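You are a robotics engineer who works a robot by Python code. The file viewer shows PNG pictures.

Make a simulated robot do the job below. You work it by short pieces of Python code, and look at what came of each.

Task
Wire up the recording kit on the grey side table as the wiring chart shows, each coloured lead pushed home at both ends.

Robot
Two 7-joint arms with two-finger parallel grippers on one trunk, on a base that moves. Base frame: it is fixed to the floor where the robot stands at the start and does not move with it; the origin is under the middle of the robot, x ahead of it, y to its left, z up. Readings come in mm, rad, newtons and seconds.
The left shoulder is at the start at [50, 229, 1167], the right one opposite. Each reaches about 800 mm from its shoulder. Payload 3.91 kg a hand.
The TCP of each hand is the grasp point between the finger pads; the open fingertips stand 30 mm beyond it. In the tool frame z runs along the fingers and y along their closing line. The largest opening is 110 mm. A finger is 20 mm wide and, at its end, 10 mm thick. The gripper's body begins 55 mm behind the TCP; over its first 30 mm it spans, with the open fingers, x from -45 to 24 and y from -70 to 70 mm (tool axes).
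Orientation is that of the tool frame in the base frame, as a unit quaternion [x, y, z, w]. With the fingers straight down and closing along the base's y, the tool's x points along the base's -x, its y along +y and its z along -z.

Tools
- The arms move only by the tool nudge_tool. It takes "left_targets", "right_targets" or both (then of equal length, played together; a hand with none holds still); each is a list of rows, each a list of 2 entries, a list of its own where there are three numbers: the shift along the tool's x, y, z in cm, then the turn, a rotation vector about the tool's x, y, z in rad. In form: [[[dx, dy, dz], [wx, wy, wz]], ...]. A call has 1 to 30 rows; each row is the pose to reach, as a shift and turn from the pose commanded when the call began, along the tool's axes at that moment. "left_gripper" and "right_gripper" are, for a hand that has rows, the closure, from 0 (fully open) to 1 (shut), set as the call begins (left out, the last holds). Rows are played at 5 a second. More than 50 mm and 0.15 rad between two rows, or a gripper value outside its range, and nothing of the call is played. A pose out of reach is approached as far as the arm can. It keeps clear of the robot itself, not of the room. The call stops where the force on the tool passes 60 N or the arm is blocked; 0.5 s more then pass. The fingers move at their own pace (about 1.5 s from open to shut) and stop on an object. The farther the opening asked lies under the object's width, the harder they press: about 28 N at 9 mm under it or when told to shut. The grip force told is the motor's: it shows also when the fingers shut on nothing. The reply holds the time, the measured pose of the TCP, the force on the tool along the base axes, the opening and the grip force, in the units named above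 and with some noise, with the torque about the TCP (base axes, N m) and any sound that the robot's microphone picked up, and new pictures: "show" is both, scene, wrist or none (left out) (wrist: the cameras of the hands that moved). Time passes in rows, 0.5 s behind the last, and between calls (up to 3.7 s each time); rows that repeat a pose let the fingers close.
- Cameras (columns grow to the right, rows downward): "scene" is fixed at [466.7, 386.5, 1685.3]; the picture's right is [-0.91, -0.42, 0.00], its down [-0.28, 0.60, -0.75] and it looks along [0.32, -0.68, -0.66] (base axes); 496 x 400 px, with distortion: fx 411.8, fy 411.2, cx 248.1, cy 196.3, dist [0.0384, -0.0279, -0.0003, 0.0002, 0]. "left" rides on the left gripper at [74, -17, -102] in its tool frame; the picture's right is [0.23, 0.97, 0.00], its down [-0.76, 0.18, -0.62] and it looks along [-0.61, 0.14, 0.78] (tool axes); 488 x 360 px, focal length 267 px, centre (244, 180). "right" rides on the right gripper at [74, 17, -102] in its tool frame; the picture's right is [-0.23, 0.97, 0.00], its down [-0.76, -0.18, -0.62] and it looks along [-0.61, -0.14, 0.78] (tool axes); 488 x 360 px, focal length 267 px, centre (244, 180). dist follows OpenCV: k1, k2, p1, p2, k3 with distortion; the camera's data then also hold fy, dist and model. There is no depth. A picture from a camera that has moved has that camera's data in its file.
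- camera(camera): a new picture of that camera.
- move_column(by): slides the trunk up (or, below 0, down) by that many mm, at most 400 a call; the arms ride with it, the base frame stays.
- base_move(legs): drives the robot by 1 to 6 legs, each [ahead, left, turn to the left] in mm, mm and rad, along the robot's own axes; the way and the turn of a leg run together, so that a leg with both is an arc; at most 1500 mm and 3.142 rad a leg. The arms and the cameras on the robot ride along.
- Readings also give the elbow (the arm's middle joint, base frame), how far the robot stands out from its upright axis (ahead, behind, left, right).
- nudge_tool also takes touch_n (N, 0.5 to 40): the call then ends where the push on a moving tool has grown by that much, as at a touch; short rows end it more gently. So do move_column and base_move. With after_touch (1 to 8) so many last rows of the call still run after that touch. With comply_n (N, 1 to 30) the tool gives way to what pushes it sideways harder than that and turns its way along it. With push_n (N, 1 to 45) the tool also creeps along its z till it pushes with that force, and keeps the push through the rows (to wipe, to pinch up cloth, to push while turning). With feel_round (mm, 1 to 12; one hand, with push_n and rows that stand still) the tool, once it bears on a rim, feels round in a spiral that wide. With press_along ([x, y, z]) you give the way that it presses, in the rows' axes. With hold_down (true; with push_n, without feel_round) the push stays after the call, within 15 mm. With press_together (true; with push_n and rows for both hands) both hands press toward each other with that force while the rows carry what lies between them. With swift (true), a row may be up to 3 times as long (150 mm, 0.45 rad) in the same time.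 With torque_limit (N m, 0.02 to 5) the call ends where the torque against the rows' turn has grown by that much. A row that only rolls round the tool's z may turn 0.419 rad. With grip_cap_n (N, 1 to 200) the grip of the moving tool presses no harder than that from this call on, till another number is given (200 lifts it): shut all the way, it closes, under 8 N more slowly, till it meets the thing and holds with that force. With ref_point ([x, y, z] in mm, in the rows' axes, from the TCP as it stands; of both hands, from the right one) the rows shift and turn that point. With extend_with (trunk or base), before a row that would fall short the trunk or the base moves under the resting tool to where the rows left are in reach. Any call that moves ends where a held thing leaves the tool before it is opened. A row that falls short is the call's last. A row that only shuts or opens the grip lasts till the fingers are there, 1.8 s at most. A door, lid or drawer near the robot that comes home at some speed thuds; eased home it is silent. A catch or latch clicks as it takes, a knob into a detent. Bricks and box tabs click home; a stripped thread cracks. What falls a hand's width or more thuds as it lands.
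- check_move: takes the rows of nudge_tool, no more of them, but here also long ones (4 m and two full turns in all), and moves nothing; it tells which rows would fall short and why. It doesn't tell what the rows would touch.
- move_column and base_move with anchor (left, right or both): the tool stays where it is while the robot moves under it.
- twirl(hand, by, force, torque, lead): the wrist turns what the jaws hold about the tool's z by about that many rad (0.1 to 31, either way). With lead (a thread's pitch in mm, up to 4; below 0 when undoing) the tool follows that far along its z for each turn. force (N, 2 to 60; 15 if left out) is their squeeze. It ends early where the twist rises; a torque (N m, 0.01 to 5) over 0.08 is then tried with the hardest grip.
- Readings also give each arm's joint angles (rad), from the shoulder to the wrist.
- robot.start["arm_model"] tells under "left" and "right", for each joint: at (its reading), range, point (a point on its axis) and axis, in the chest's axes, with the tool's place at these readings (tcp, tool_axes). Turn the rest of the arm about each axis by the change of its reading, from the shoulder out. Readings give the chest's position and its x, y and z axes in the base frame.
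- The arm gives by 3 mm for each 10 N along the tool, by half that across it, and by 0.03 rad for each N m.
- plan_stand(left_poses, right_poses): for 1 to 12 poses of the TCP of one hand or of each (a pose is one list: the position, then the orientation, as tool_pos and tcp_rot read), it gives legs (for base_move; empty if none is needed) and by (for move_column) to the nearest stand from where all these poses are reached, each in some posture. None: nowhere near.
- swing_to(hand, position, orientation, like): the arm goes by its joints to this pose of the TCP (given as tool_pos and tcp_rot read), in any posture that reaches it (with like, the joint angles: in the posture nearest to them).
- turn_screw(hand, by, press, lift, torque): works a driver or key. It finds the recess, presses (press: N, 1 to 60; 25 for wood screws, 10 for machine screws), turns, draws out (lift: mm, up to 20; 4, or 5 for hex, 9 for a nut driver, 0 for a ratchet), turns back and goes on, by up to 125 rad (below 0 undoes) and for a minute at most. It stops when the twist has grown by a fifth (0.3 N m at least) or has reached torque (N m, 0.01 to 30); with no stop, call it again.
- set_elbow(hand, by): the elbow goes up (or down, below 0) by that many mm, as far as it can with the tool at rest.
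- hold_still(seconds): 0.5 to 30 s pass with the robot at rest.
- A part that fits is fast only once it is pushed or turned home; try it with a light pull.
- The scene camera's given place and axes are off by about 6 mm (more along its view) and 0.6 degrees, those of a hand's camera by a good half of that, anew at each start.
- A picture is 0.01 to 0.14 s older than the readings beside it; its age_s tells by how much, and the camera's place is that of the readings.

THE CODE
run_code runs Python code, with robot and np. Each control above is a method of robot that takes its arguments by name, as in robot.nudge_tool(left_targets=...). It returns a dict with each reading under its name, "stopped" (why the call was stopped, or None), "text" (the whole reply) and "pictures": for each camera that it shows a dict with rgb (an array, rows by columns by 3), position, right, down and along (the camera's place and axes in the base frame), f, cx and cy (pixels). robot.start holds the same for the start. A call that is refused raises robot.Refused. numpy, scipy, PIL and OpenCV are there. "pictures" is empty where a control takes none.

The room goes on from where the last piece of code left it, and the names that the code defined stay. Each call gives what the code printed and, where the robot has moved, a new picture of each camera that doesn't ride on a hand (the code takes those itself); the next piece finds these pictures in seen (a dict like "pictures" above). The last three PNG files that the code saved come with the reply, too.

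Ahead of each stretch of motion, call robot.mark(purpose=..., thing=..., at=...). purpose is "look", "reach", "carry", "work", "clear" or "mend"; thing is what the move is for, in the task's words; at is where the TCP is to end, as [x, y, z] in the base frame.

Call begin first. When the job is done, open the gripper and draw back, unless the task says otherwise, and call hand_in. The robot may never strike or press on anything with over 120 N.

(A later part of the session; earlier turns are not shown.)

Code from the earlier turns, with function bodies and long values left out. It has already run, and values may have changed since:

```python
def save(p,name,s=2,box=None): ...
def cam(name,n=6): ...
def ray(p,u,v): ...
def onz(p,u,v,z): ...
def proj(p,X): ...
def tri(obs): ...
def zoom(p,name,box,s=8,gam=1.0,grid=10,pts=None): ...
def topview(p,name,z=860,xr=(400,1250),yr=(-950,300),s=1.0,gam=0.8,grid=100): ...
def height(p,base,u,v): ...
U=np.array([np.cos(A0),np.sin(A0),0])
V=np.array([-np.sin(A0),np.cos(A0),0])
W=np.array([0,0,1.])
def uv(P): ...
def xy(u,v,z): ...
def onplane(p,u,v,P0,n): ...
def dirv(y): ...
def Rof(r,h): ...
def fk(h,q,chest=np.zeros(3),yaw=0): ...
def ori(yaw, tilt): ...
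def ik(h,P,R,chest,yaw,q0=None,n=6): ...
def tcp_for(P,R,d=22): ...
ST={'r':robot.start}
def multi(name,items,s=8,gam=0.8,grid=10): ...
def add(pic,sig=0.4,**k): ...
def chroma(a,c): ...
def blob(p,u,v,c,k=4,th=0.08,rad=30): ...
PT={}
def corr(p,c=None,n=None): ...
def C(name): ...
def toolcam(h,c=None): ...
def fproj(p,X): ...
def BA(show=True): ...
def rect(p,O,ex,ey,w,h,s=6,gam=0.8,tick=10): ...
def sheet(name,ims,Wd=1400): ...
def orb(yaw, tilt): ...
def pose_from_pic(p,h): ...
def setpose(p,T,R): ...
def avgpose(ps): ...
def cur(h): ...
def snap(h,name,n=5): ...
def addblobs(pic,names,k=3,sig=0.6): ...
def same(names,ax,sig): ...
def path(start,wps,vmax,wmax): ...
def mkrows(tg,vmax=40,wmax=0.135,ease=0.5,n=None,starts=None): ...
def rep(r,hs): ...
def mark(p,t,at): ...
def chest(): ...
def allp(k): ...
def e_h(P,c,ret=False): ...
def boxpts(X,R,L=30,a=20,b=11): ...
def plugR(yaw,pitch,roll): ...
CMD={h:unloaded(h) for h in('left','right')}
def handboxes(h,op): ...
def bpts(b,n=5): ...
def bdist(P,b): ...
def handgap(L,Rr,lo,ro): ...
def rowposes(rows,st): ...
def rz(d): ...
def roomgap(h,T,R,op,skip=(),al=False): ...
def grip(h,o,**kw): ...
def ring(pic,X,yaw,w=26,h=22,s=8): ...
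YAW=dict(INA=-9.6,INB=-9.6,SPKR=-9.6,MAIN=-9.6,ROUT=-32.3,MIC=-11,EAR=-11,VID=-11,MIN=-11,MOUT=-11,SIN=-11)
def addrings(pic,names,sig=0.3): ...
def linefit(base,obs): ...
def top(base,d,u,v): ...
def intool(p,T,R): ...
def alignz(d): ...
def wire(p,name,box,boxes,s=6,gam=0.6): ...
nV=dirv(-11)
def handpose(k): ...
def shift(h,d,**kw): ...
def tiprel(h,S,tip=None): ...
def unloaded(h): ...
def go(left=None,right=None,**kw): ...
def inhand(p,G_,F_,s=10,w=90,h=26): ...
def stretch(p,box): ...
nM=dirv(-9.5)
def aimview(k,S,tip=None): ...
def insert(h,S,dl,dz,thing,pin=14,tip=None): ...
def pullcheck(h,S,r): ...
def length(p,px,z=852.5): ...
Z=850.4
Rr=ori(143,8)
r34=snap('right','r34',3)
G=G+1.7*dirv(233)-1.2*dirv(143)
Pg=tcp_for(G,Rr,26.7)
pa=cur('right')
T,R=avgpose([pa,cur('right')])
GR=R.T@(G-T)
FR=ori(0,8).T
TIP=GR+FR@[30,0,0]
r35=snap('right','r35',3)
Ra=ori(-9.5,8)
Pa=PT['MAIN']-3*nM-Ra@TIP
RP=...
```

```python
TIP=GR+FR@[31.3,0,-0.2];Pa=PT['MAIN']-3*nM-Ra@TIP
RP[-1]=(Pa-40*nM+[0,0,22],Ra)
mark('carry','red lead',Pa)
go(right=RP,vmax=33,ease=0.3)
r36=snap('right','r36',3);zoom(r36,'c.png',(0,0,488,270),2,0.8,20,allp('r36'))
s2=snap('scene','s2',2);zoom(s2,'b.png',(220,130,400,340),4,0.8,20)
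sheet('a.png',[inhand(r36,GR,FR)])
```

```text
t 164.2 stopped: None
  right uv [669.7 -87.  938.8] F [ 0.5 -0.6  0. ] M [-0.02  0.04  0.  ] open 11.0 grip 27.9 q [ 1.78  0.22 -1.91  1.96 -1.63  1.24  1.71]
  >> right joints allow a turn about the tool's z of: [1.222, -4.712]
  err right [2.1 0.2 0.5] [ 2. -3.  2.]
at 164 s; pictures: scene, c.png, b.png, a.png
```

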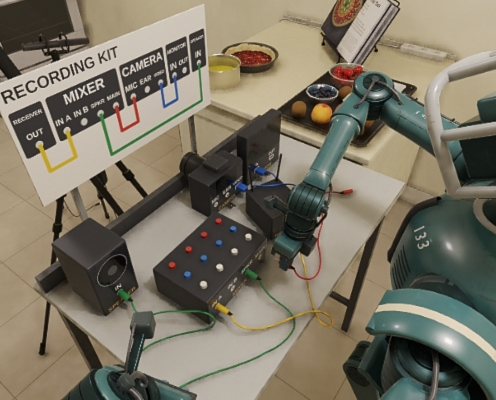

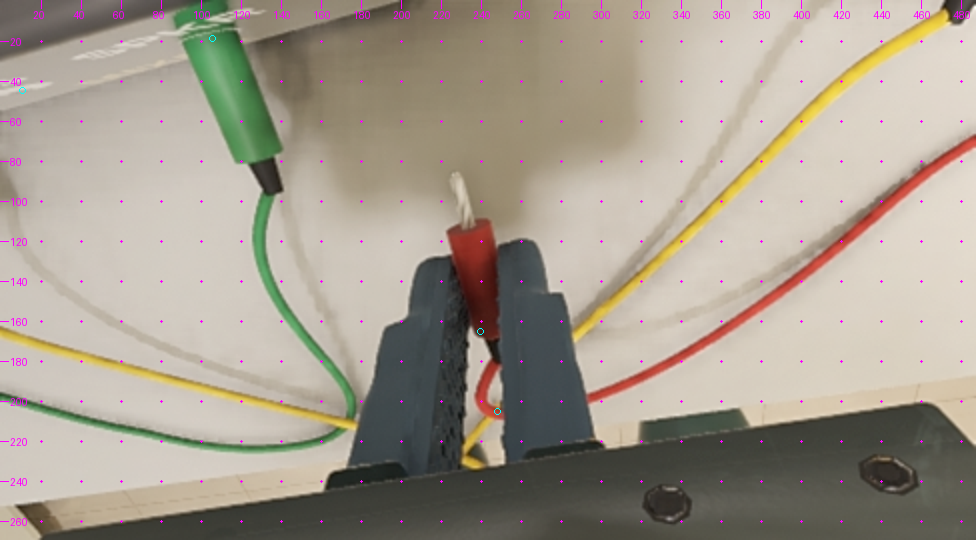

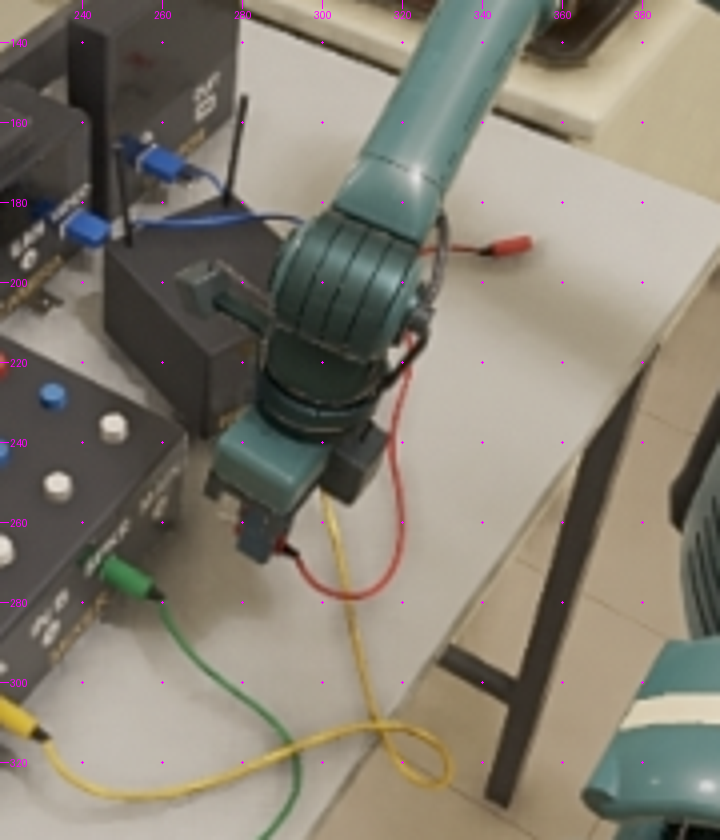

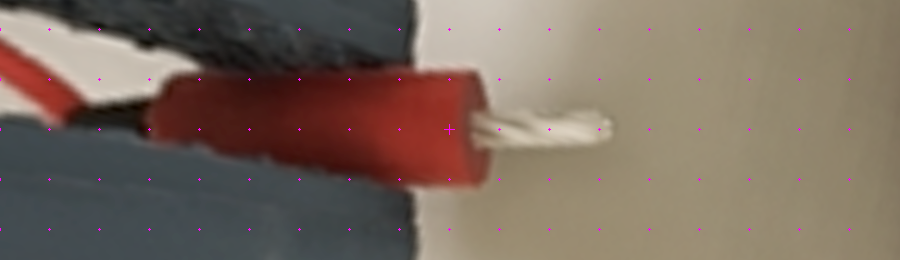

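```python
CMD['right']=avgpose([CMD['right'],cur('right')])
go(right=[(Pa-12*nM+[0,0,1],Ra),(Pa,Ra)],vmax=9)
r37=snap('right','r37',3);tiprel('right','MAIN')
zoom(r37,'c.png',(0,0,488,270),2,0.8,20,allp('r37'))
sheet('a.png',[rect(C('r37'),PT[k],-V,U,30,30,12,1,5) for k in('w4','w3')])
```

```text
t 165.7 stopped: None
  right uv [706.8 -86.  916. ] F [ 0.4 -0.2 -0.3] M [-0.03 -0.03  0.04] open 11.0 grip 28.5 q [ 1.73  0.22 -1.94  1.82 -1.65  1.21  1.6 ]
  >> right joints allow a turn about the tool's z of: [1.396, -4.538]
  err right [-1.6  0.3 -0.1] [ 2. -1.  4.]
tip-MAIN [-4.5  0.5 -0. ]
at 166 s; pictures: scene, c.png, a.png
```

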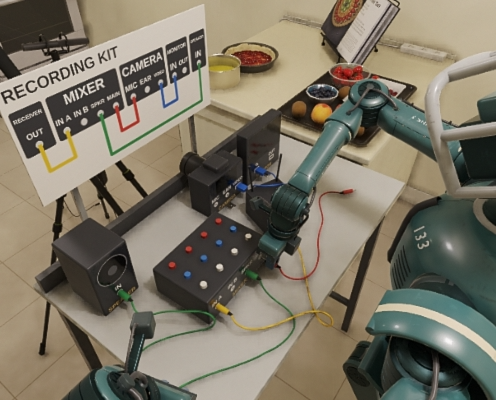

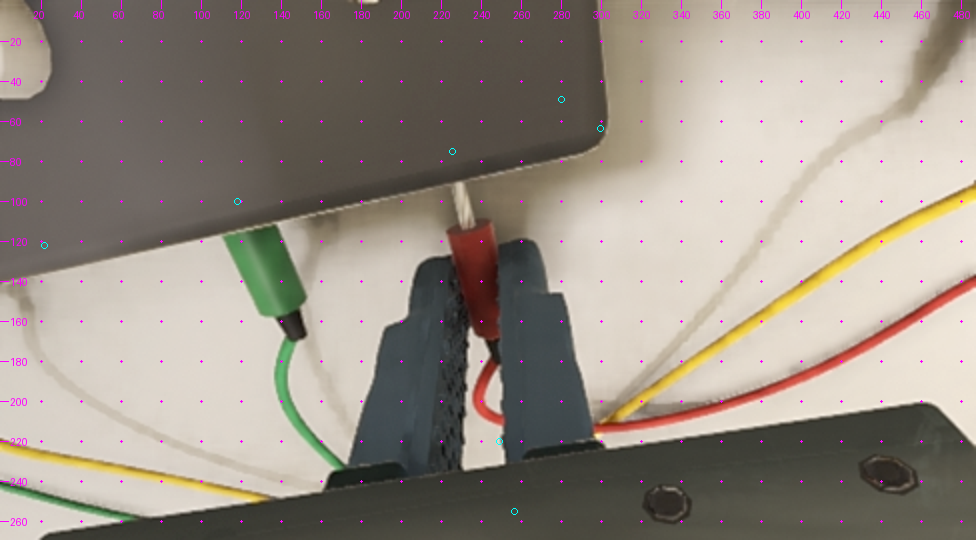

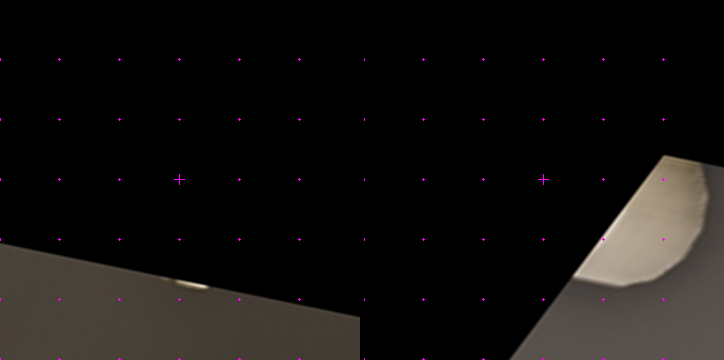

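```python
sheet('a.png',[rect(C('r37'),PT[k]-25*nM,nM,dirv(80.5),60,24,12,1,5) for k in('SPKR','MAIN')]+[rect(C('r36'),PT['SPKR']-25*nM,nM,dirv(80.5),60,24,12,1,5)],800)
```

```text
at 166 s; pictures: a.png
```

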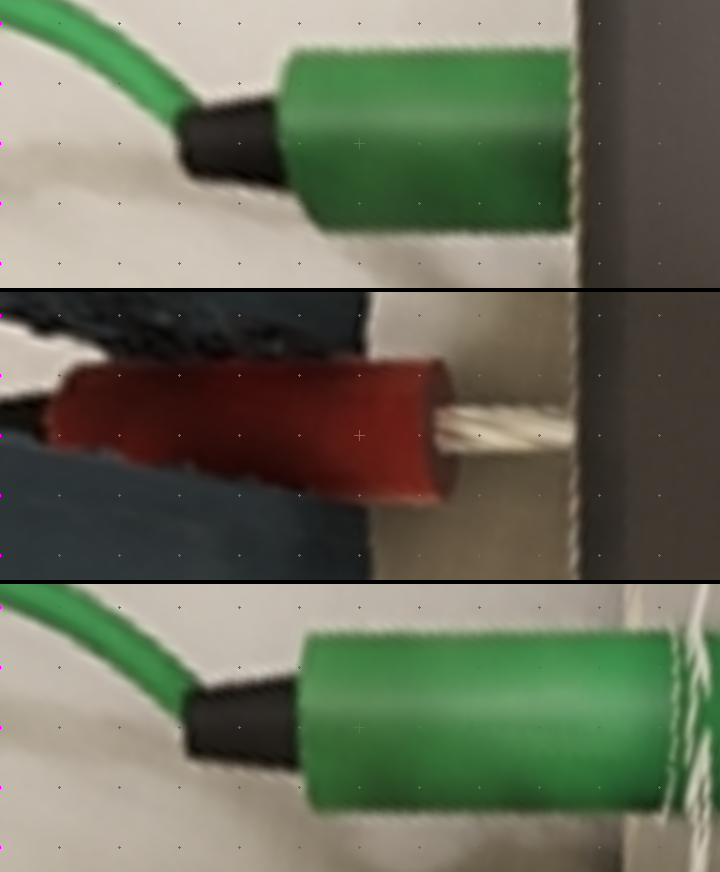

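```python
def pullcheck(h,S,r):
    n=dirv(YAW[S]);over=(CMD[h][0]-cur(h)[0])@n;f=-np.dot(r[h+'_force'],n)
    r=shift(h,-((over+f/2.3)/2+2.1)*n,vmax=3,ease=0.3);tiprel(h,S);print('pull',np.dot(r[h+'_force'],n));return r
r=insert('right','MAIN',-0.3,0.2,'red lead')
if 'snap' in r['text'] and not r['stopped']: pullcheck('right','MAIN',r)
s2=snap('scene','s2',4);zoom(s2,'b.png',(290,160,380,240),8,0.8,10)
```

```text
tip-MAIN [-4.5  0.5 -0. ]
t 167.3 stopped: None
  right uv [715.3 -86.1 916.4] F [-3.5 -1.1 -2.2] M [-0.05  0.16 -0.07] open 11.0 grip 27.9 q [ 1.74  0.21 -1.95  1.78 -1.62  1.2   1.56]
  >> right joints allow a turn about the tool's z of: [1.396, -4.538]
  err right [-3.9  0.7 -0. ] [-2.  7. -0.]
tip-MAIN [ 4.   0.6 -0.1]
t 169.0 stopped: None
  right uv [727.8 -87.9 917.7] F [-12.5  -3.4   1.7] M [-0.09  0.24 -0.01] open 11.0 grip 28.0 q [ 1.73  0.21 -1.94  1.73 -1.6   1.21  1.5 ]
  >> right joints allow a turn about the tool's z of: [1.571, -4.363]
  >> heard: snap
  err right [-5.5 -1.3  0.5] [-3. 15.  6.]
tip-MAIN [16.7 -1.3  0.2]
t 169.8 stopped: None
  right uv [727.4 -87.8 917.4] F [ 4.4 -2.8 -3.5] M [-0.07 -0.02 -0.02] open 11.0 grip 28.3 q [ 1.73  0.21 -1.94  1.75 -1.62  1.2   1.53]
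  >> right joints allow a turn about the tool's z of: [1.396, -4.538]
  err right [ 1.3 -1.1  0.1] [-2.  1. -1.]
tip-MAIN [16.3 -1.4  0.3]
pull 4.3255519063538515
at 170 s; pictures: scene, b.png
```

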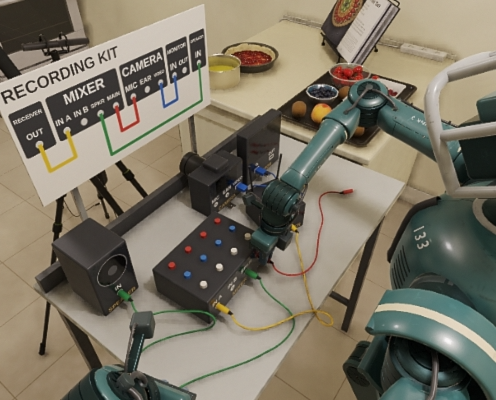

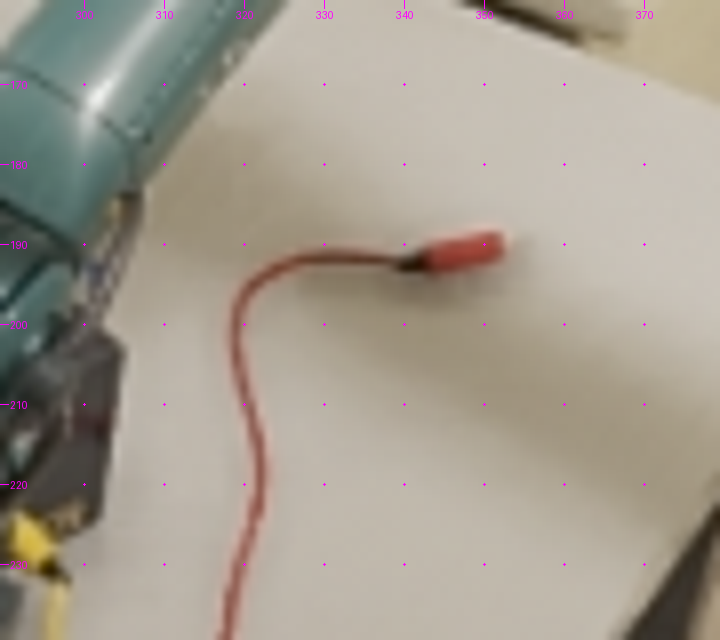

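```python
sc=C('s0');a=onz(sc,340,192.6,Z+5.5);b=onz(sc,352.3,190,Z+5.5);yw=np.degrees(np.arctan2(*(b-a)[1::-1]));G=onz(sc,347,191,Z+5.5);print(uv(G),yw)
T,R=cur('right');Rr=orb(yw,5);Pg=tcp_for(G,Rr,26.5)
RP=[(T+[0,0,60]-2*nM,Ra),(xy(690,-260,1010),ori(10,4)),(Pg+[0,0,90]+25*V,Rr),(Pg+[0,0,40],Rr)]
go(right=RP,ro=22,wait=2,check=True,vmax=35)
mark('reach','red lead',Pg)
go(right=RP,ro=22,wait=2,vmax=35)
r38=snap('right','r38',3);zoom(r38,'c.png',(0,0,488,270),2,0.8,20)
sheet('b.png',[rect(C('r38'),G,dirv(yw),dirv(yw+90),70,30,10,tick=5),rect(C('s2'),G,dirv(yw),dirv(yw+90),70,30,10,tick=5)],1420)
```

```text
[ 691.093 -470.246  855.9  ] -137.54557045931247
19 rows: every row is in reach
 hand gap ((np.float64(324.6), 'cam', 'wrist'), 3)
 room gap right ((np.float64(7.4), 'tip+', 'mixer'), 0)
t 174.7 stopped: None
  right uv [ 690.6 -468.6  923.3] F [0.1 0.5 0.1] M [-0.02 -0.02 -0.03] open 21.5 grip 0.1 q [ 1.83  1.29 -2.05  1.95 -1.61  1.42 -0.27]
  >> right joints allow a turn about the tool's z of: [3.142, -2.618]
  err right [-1.9 -0.2  1. ] [-3.  4. -5.]
at 175 s; pictures: scene, c.png, b.png
```

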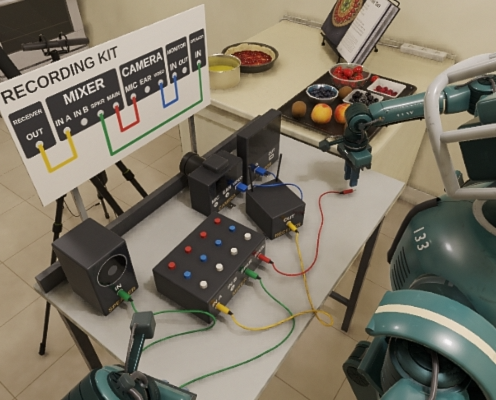

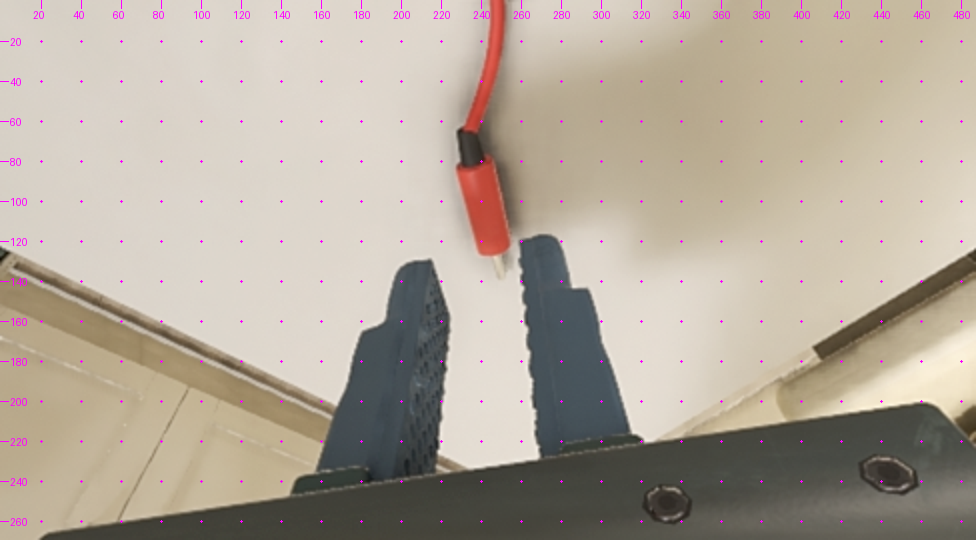

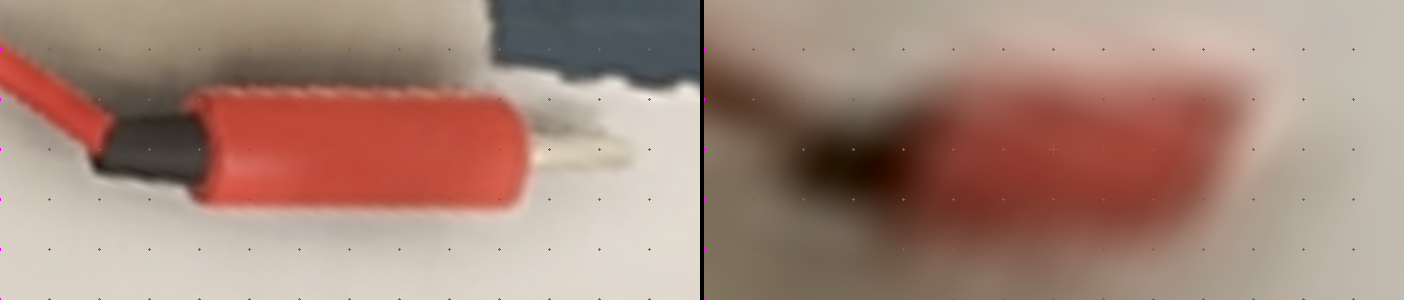

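```python
G=G-3.4*dirv(yw)-0.2*dirv(yw+90);yw-=0.4;Rr=orb(yw,5);Pg=tcp_for(G,Rr,26.5)
CMD['right']=avgpose([CMD['right'],cur('right')])
go(right=[(Pg+[0,0,16],Rr),(Pg,Rr)],vmax=8,touch_n=4)
pa=cur('right');grip('right',0);T,R=avgpose([pa,cur('right')]);GR=R.T@(G-T);print(GR);GR[1]=0;FR=orb(0,5).T;TIP=GR+FR@[32,0,-0.2]
r39=snap('right','r39',3)
Rc=plugR(-11,0,-3)@orb(0,5);print(uv(Rc[:,2]))
for d in(-6,-3,14):print(d,roomgap('right',PT['MIC']+d*nV-Rc@TIP,Rc,11,al=True))
Pa=PT['MIC']-3*nV-Rc@TIP
RP=[(Pg+[0,0,60],Rr),(xy(650,-380,1050),orb(-90,5)),(xy(625,-200,1100),orb(-35,5)),(xy(720,-145,1085),orb(-11,5)),(Pa-60*nV+[0,0,75]+18*V,Rc),(Pa-10*nV+[0,0,12]+14*V,Rc)]
go(right=RP,check=True,vmax=36,ease=0.3)
sheet('a.png',[inhand(r39,GR,FR)])
```

```text
t 176.7 stopped: None
  right uv [ 695.1 -464.5  882.5] F [-0.3  0.7  1. ] M [-0.01  0.01  0.  ] open 21.5 grip 0.0 q [ 1.74  1.24 -2.08  1.91 -1.66  1.31 -0.25]
  >> right joints allow a turn about the tool's z of: [3.142, -2.618]
  err right [1.2 0.3 0.3] [-4.  2.  2.]
t 177.5 stopped: None
  right uv [ 695.1 -464.6  882.6] F [-0.4  1.3  0.9] M [-0.04  0.03 -0.01] open 10.6 grip 27.8 q [ 1.74  1.24 -2.08  1.91 -1.66  1.31 -0.25]
  >> left_mean force: [0.04, -0.29, 0.15]
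  >> right_mean force: [0.18, 0.1, -0.04]
  >> right joints allow a turn about the tool's z of: [3.142, -2.618]
[-0.836 -0.842 26.898]
[ 0.087 -0.053 -0.995]
-6 [(np.float64(4.7), 'body', 'ant1'), (np.float64(13.5), 'motor', 'camera'), (np.float64(14.1), 'motor', 'hump'), (np.float64(27.7), 'body', 'knobs')]
-3 [(np.float64(5.2), 'body', 'ant1'), (np.float64(11.5), 'motor', 'hump'), (np.float64(13.2), 'motor', 'camera'), (np.float64(27.8), 'body', 'knobs')]
14 [(np.float64(2.9), 'body', 'camera'), (np.float64(6.5), 'motor', 'hump'), (np.float64(19.9), 'body', 'ant1'), (np.float64(31.2), 'fin+', 'mixer')]
27 rows: every row is in reach
 hand gap ((np.float64(378.2), 'cam', 'wrist'), 19)
 room gap right ((np.float64(14.6), 'fin+', 'mixer'), 25)
at 178 s; pictures: scene, a.png
```

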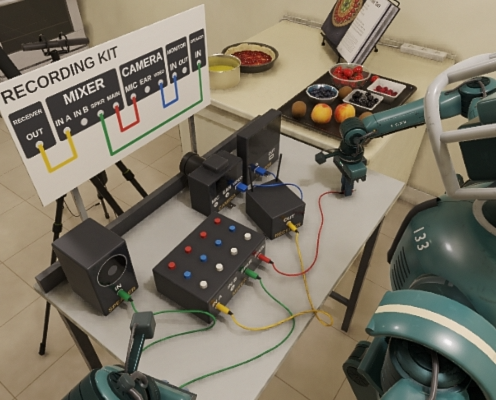

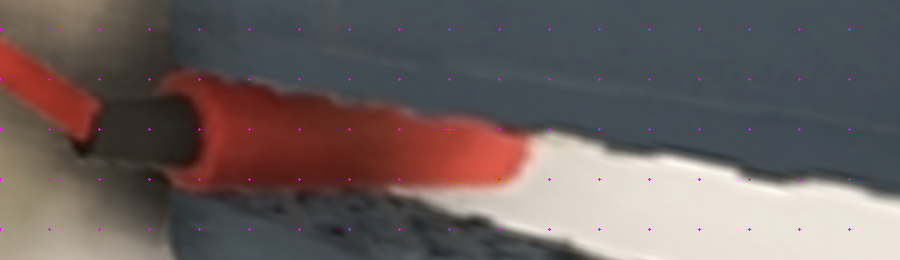

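```python
TIP=GR+FR@[32.9,0,0];Pa=PT['MIC']-3*nV-Rc@TIP
mark('carry','red lead',Pa)
go(right=RP,vmax=36,ease=0.3)
r40=snap('right','r40',3);zoom(r40,'c.png',(0,0,488,270),2,0.8,20,allp('r40'));tiprel('right','MIC')
sheet('a.png',[inhand(r40,GR,FR)]+[rect(C('r40'),PT[k],dirv(-101),W,30,30,10,1.0,5) for k in('MIC','EAR')],1520)
```

```text
t 183.4 stopped: None
  right uv [ 900.6 -150.7  929.7] F [-0.4  1.8  0.7] M [-0.01  0.01  0.03] open 10.6 grip 28.3 q [ 1.58  0.12 -1.79  0.94 -1.53  1.38 -2.32]
  >> right joints allow a turn about the tool's z of: [5.236, -0.698]
  err right [-0.8  0.8  1.6] [ 2. -2. -0.]
tip-MIC [-13.1  14.9  13.9]
at 183 s; pictures: scene, c.png, a.png
```

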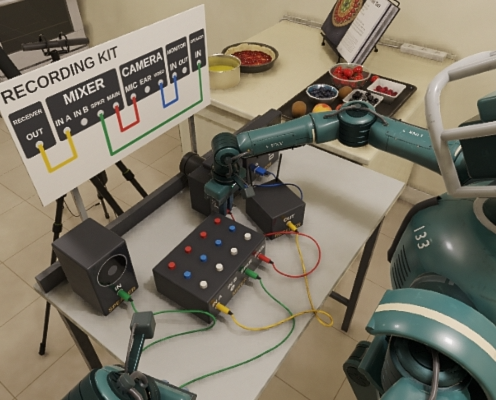

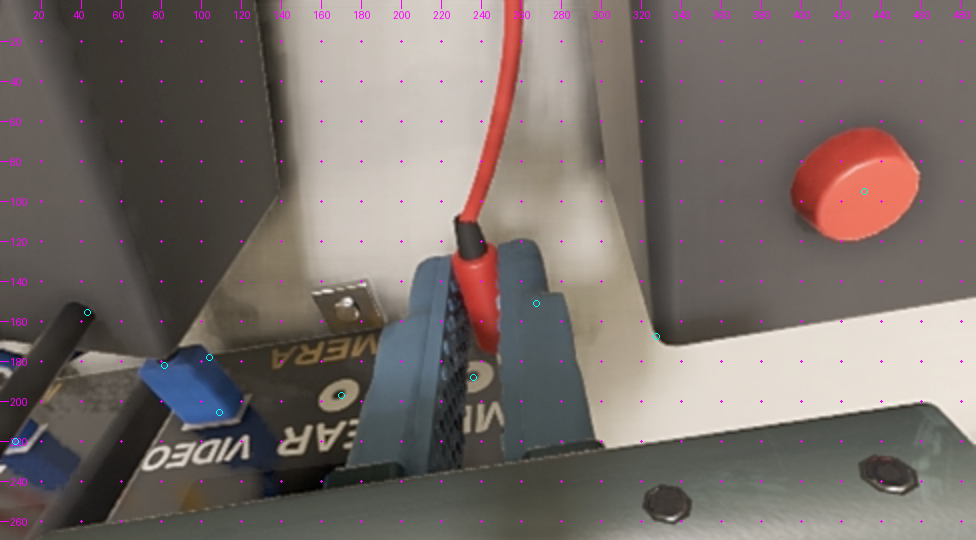

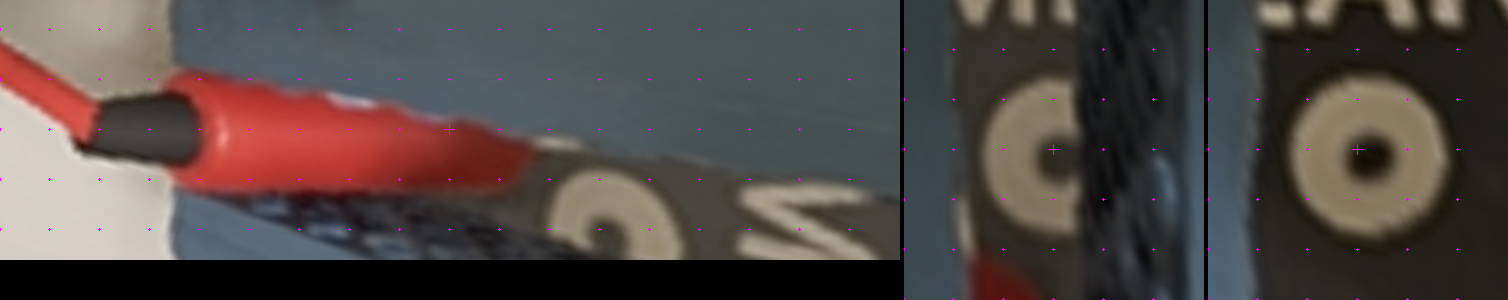

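```python
T,R=CMD['right'];P=T+10.1*nV-15.4*dirv(79)-13.8*W
go(right=[(P-3*nV+2*V+1*W,Rc),(P,Rc)],vmax=6,touch_n=5)
r41=snap('right','r41',4);tiprel('right','MIC')
sheet('a.png',[aimview('r41','MIC'),rect(C('r41'),PT['EAR'],dirv(-101),W,30,30,16,1.0,5)])
```

```text
t 184.8 stopped: None
  right uv [ 912.3 -168.6  915.9] F [-0.3  0.1 -0.6] M [-0.05 -0.01  0.  ] open 10.6 grip 28.5 q [ 1.55  0.13 -1.8   0.89 -1.54  1.35 -2.37]
  >> right joints allow a turn about the tool's z of: [5.411, -0.524]
  err right [ 0.3 -1.   0.7] [ 3. -0. -0.]
tip-MIC [-2.1 -2.  -0.4]
at 185 s; pictures: scene, a.png
```

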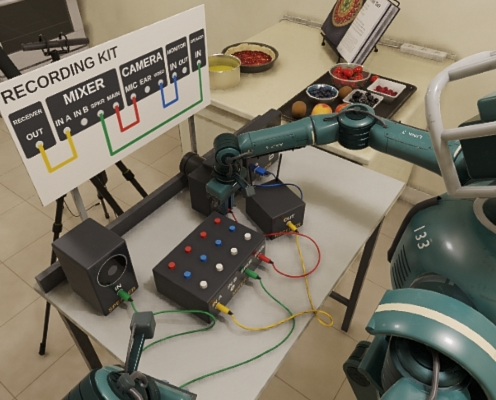

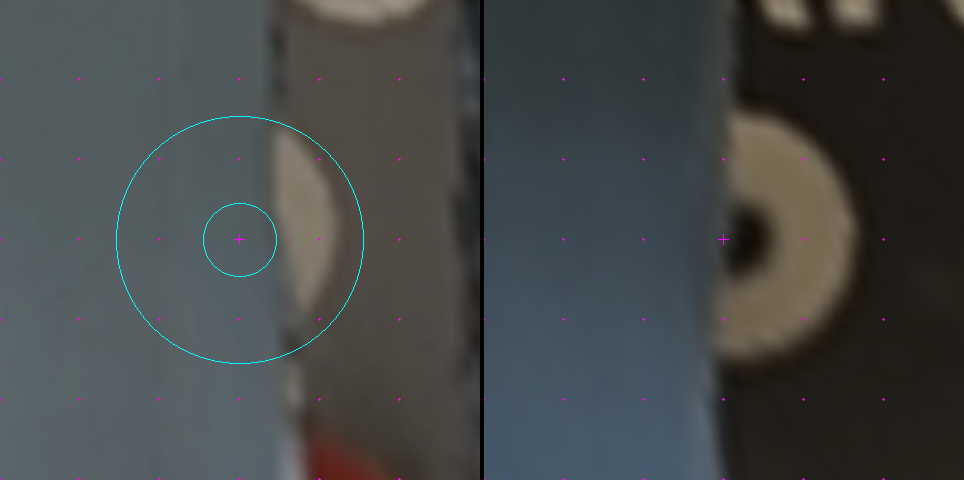

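```python
r=insert('right','MIC',1.9,0.6,'red lead')
ra=snap('right','tmp',3)
if 'snap' in r['text'] and not r['stopped']: pullcheck('right','MIC',r)
rb=snap('right','tmp',3);multi('a.png',[(ra,(205,110,285,205)),(rb,(205,110,285,205))],6,0.6)
```

```text
tip-MIC [-2.1 -2.  -0.4]
t 186.8 stopped: None
  right uv [ 919.2 -165.7  915.2] F [-3.9 -2.9  0.4] M [-0.02  0.07 -0.09] open 10.6 grip 28.1 q [ 1.54  0.09 -1.79  0.8  -1.53  1.37 -2.41]
  >> right joints allow a turn about the tool's z of: [5.411, -0.524]
  err right [-1.6  0.3 -0.2] [-0.  3. -3.]
tip-MIC [ 5.1  0.6 -0.6]
t 188.5 stopped: None
  right uv [ 928.9 -165.4  916.8] F [-14.2  -3.5   3.1] M [-0.12  0.23 -0.15] open 10.6 grip 27.7 q [ 1.53  0.04 -1.78  0.67 -1.52  1.38 -2.49]
  >> right joints allow a turn about the tool's z of: [5.411, -0.524]
  >> heard: snap
  err right [-4.8 -0.5  1.1] [-5. 14. -3.]
tip-MIC [15.  -0.3  0.4]
t 189.4 stopped: None
  right uv [ 928.5 -165.6  916.3] F [ 4.  -2.   0.1] M [-0.06 -0.08 -0.03] open 10.6 grip 28.2 q [ 1.54  0.07 -1.78  0.74 -1.53  1.36 -2.45]
  >> right joints allow a turn about the tool's z of: [5.411, -0.524]
  err right [ 2.5 -0.2  0.8] [-1. -5. -3.]
tip-MIC [15.2  0.2  0.6]
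pull 4.049042147928262
at 189 s; pictures: scene, a.png
```

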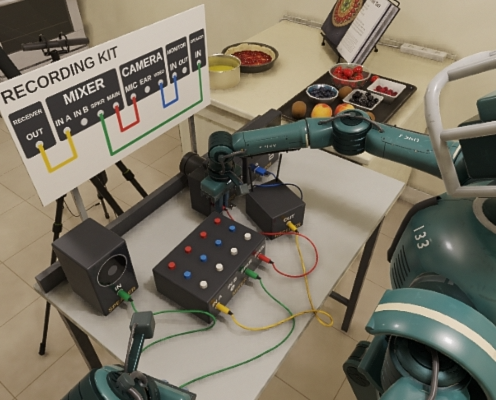

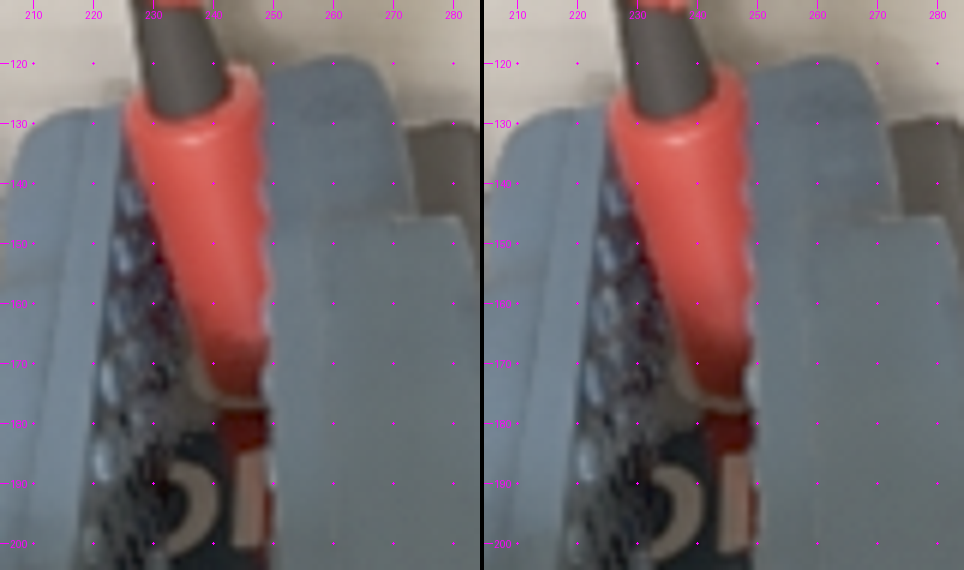

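```python
T,R=CMD['right']
mark('clear','red lead',xy(640,-190,1110))
go(right=[(T+[0,0,45],Rc),(T+[0,0,125]-25*nV+8*V,orb(-11,7))],ro=22,wait=2,vmax=25)
r42=snap('right','r42',3)
go(right=[(xy(780,-165,1100),orb(-11,12)),(xy(630,-190,1110),orb(-11,14))],left=[CMD['left']],ro=110,lo=110,vmax=35)
r43=snap('right','r43',4);s3=snap('scene','s3',8)
zoom(r42,'a.png',(0,0,488,270),2,0.7,20);zoom(r43,'b.png',(0,0,488,270),3,0.7,20,allp('r43'));zoom(s3,'c.png',(30,130,360,400),4,0.7,20)
```

```text
t 192.1 stopped: None
  right uv [ 900.6 -156.8 1042.3] F [-0.2  1.7  0.7] M [-0.01 -0.03 -0.03] open 22.0 grip 0.1 q [ 1.75  0.19 -1.7   1.02 -1.47  1.51 -2.31]
  >> right joints allow a turn about the tool's z of: [5.411, -0.698]
  err right [-1.   1.2  1.4] [-3. -3. -4.]
t 194.3 stopped: None
  left uv [ 621.5  326.9 1093.9] F [0.7 0.6 0.1] M [ 0.02  0.01 -0.01] open 109.8 grip 0.1 q [ 1.48  1.78 -1.2   1.92 -0.99  1.6  -1.07]
  right uv [ 627.7 -189.6 1111.1] F [-0.2 -0.3  0.3] M [ 0.04 -0.03  0.03] open 110.0 grip 0.1 q [ 2.07  0.64 -1.56  2.28 -1.31  1.57 -1.49]
  >> left joints allow a turn about the tool's z of: [1.92, -4.189]
  >> right joints allow a turn about the tool's z of: [5.061, -1.571]
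  err left [ 1.2 -2.3  2.2] [ 8.  6. -2.]
  err right [-1.9  0.   1.1] [ 2. -3. -3.]
at 194 s; pictures: scene, a.png, b.png, c.png
```

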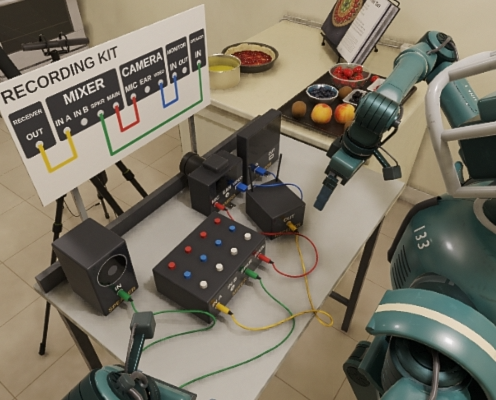

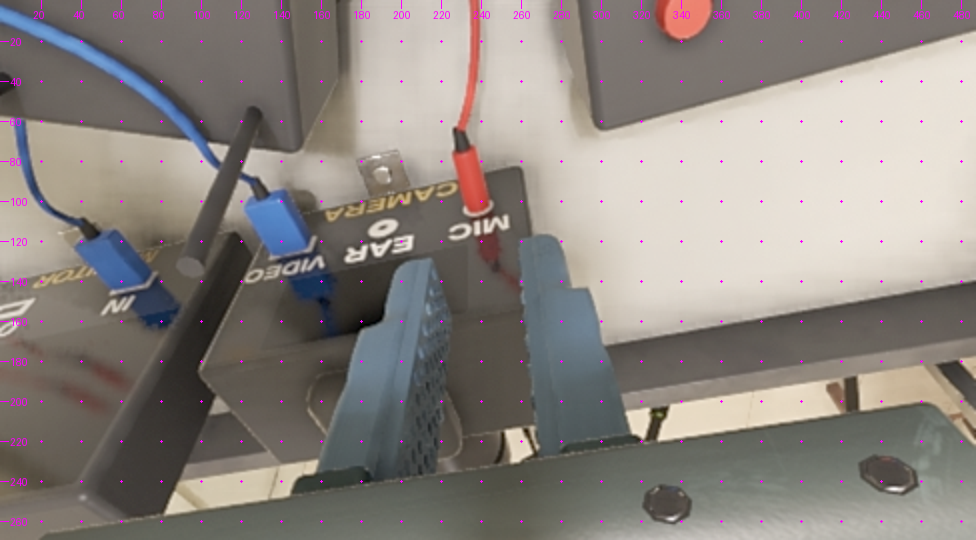

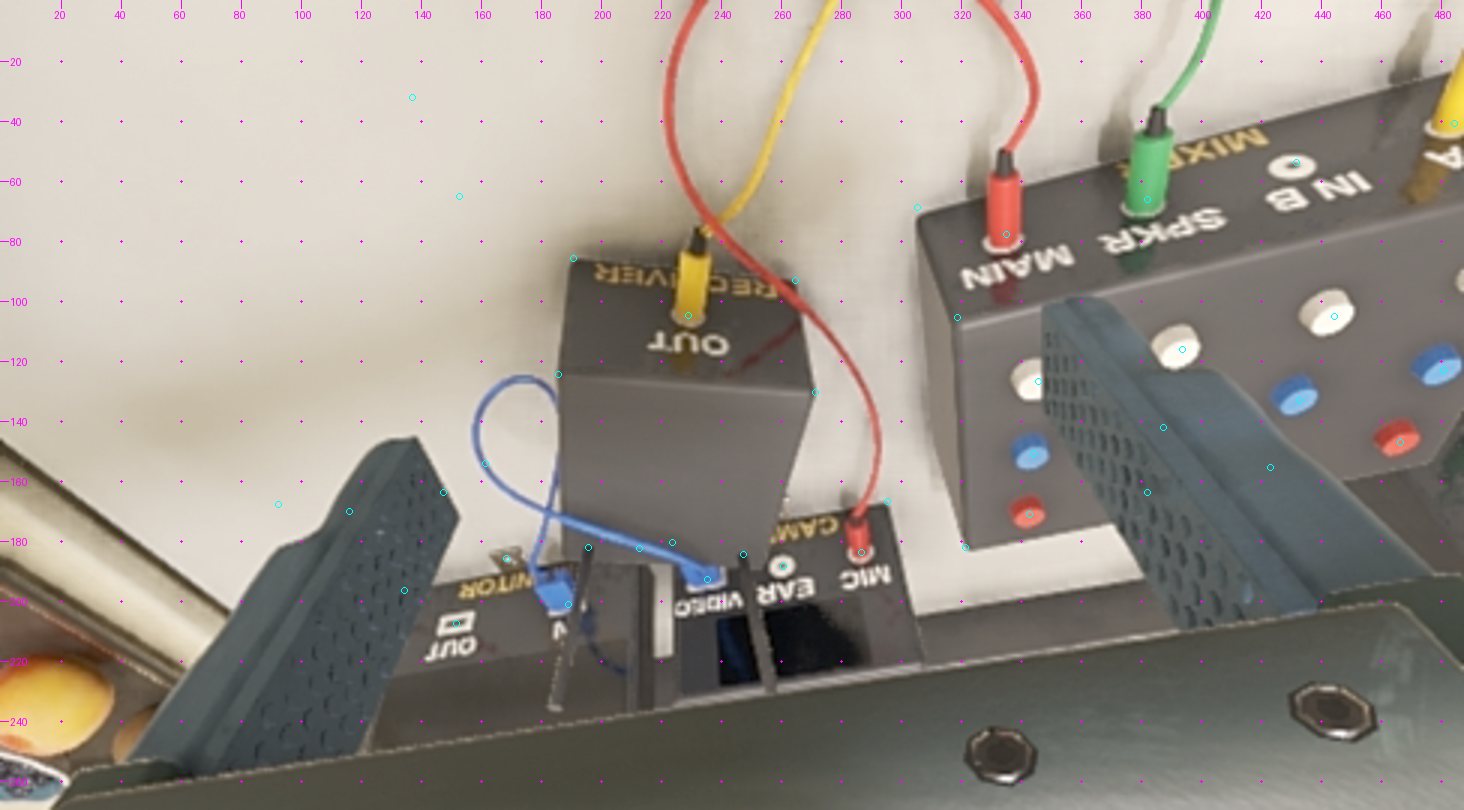

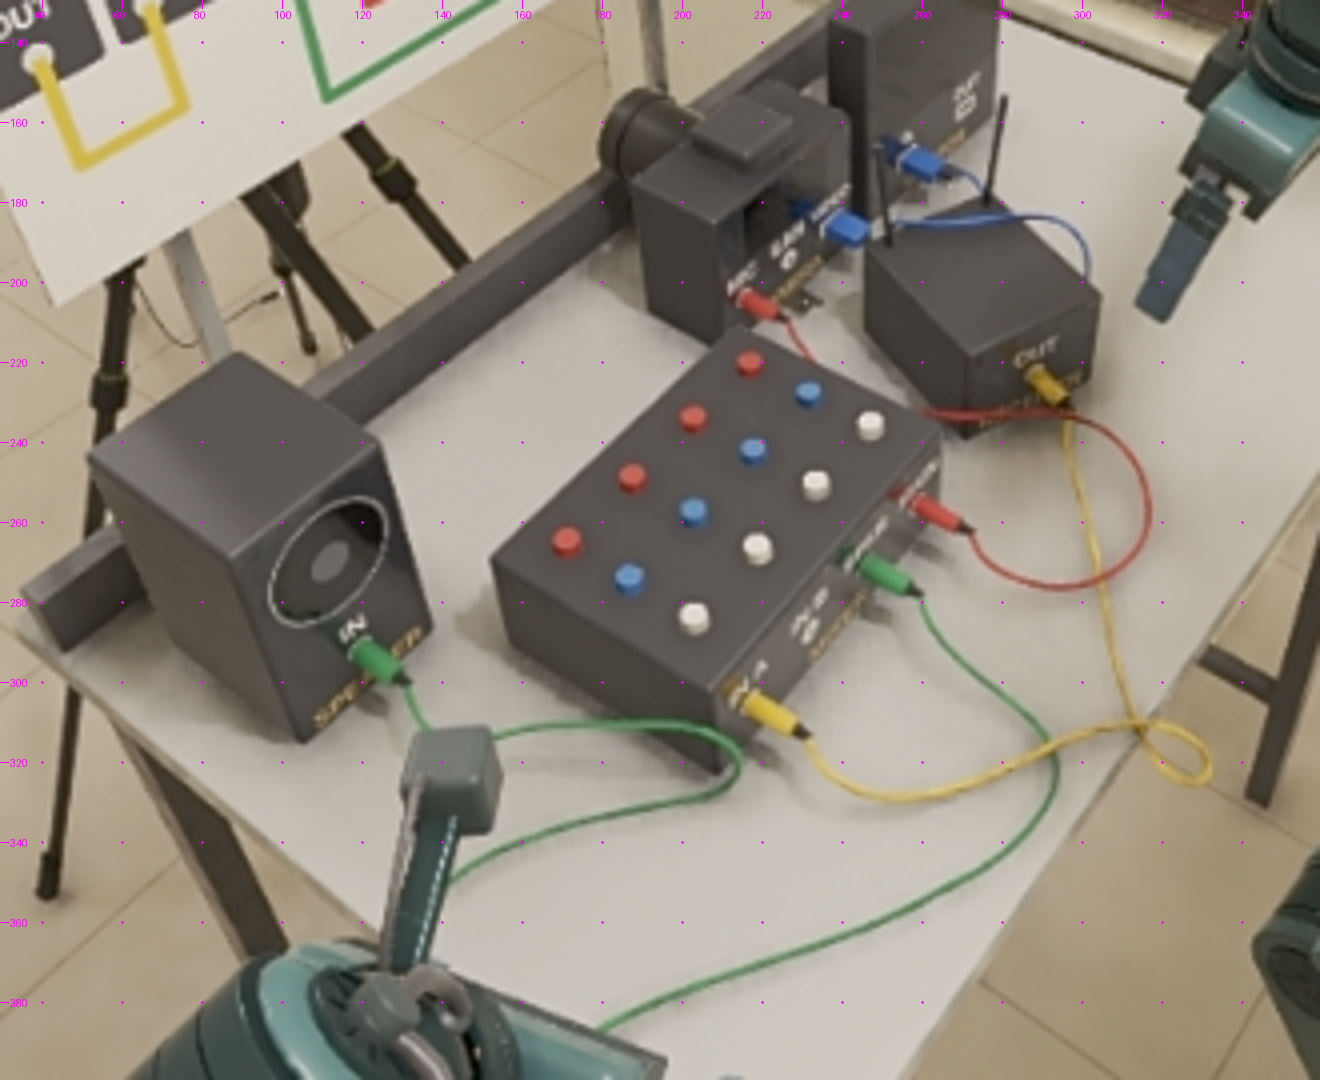

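```python
multi('a.png',[(r43,(210,70,250,120)),(r43,(315,45,355,95)),(r43,(362,30,402,80)),(r42,(215,58,255,118)),(r42,(115,85,165,140)),(r42,(30,105,85,160)),(s3,(108,280,138,308)),(s3,(207,294,237,320))],8,0.7)
print(ST['r']['left_opening'],ST['r']['right_opening'])
```

```text
109.8 110.0
at 194 s; pictures: a.png
```

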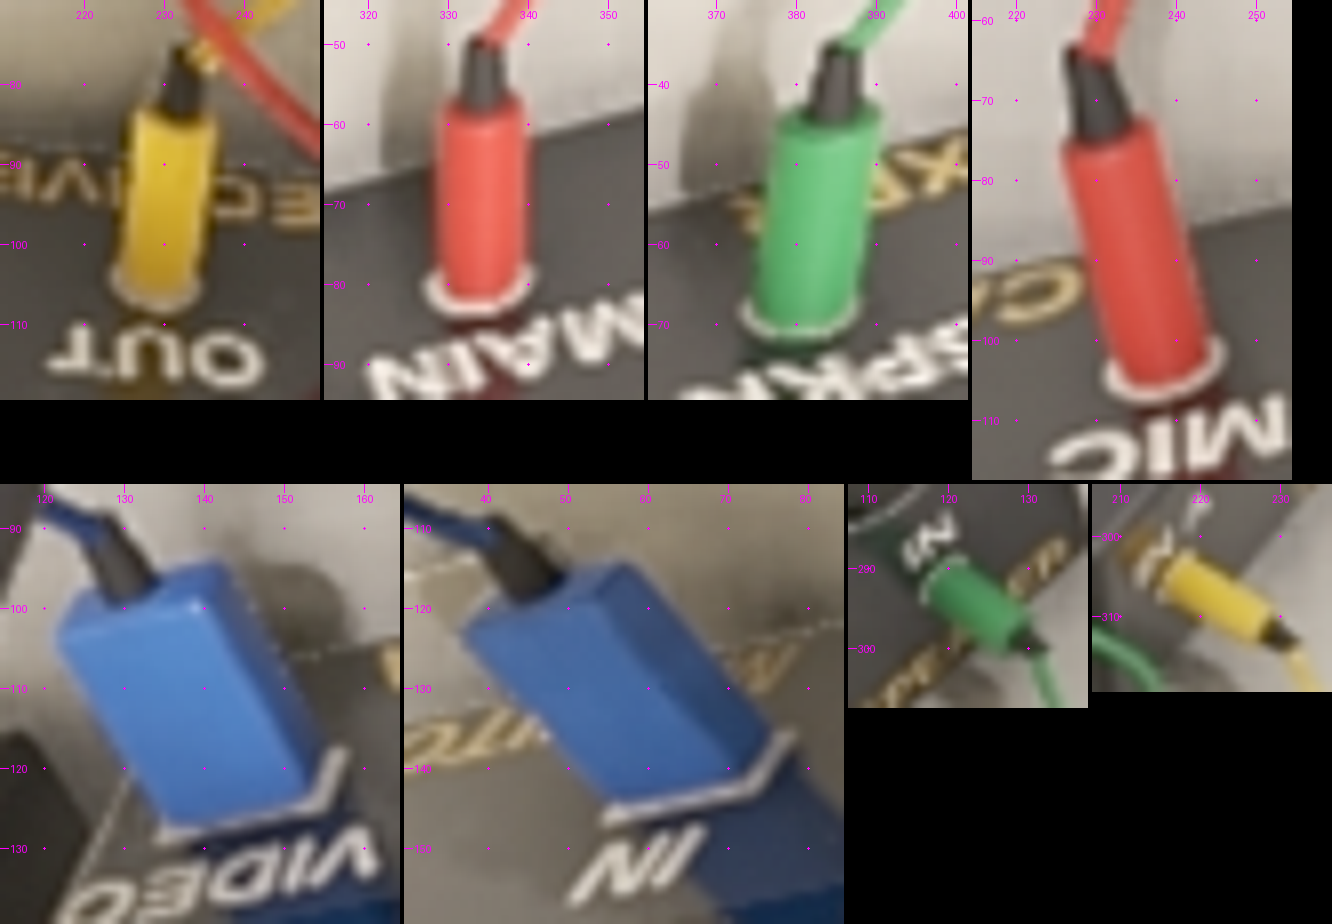

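Request:
hand_in()

```text
Handed in.
```

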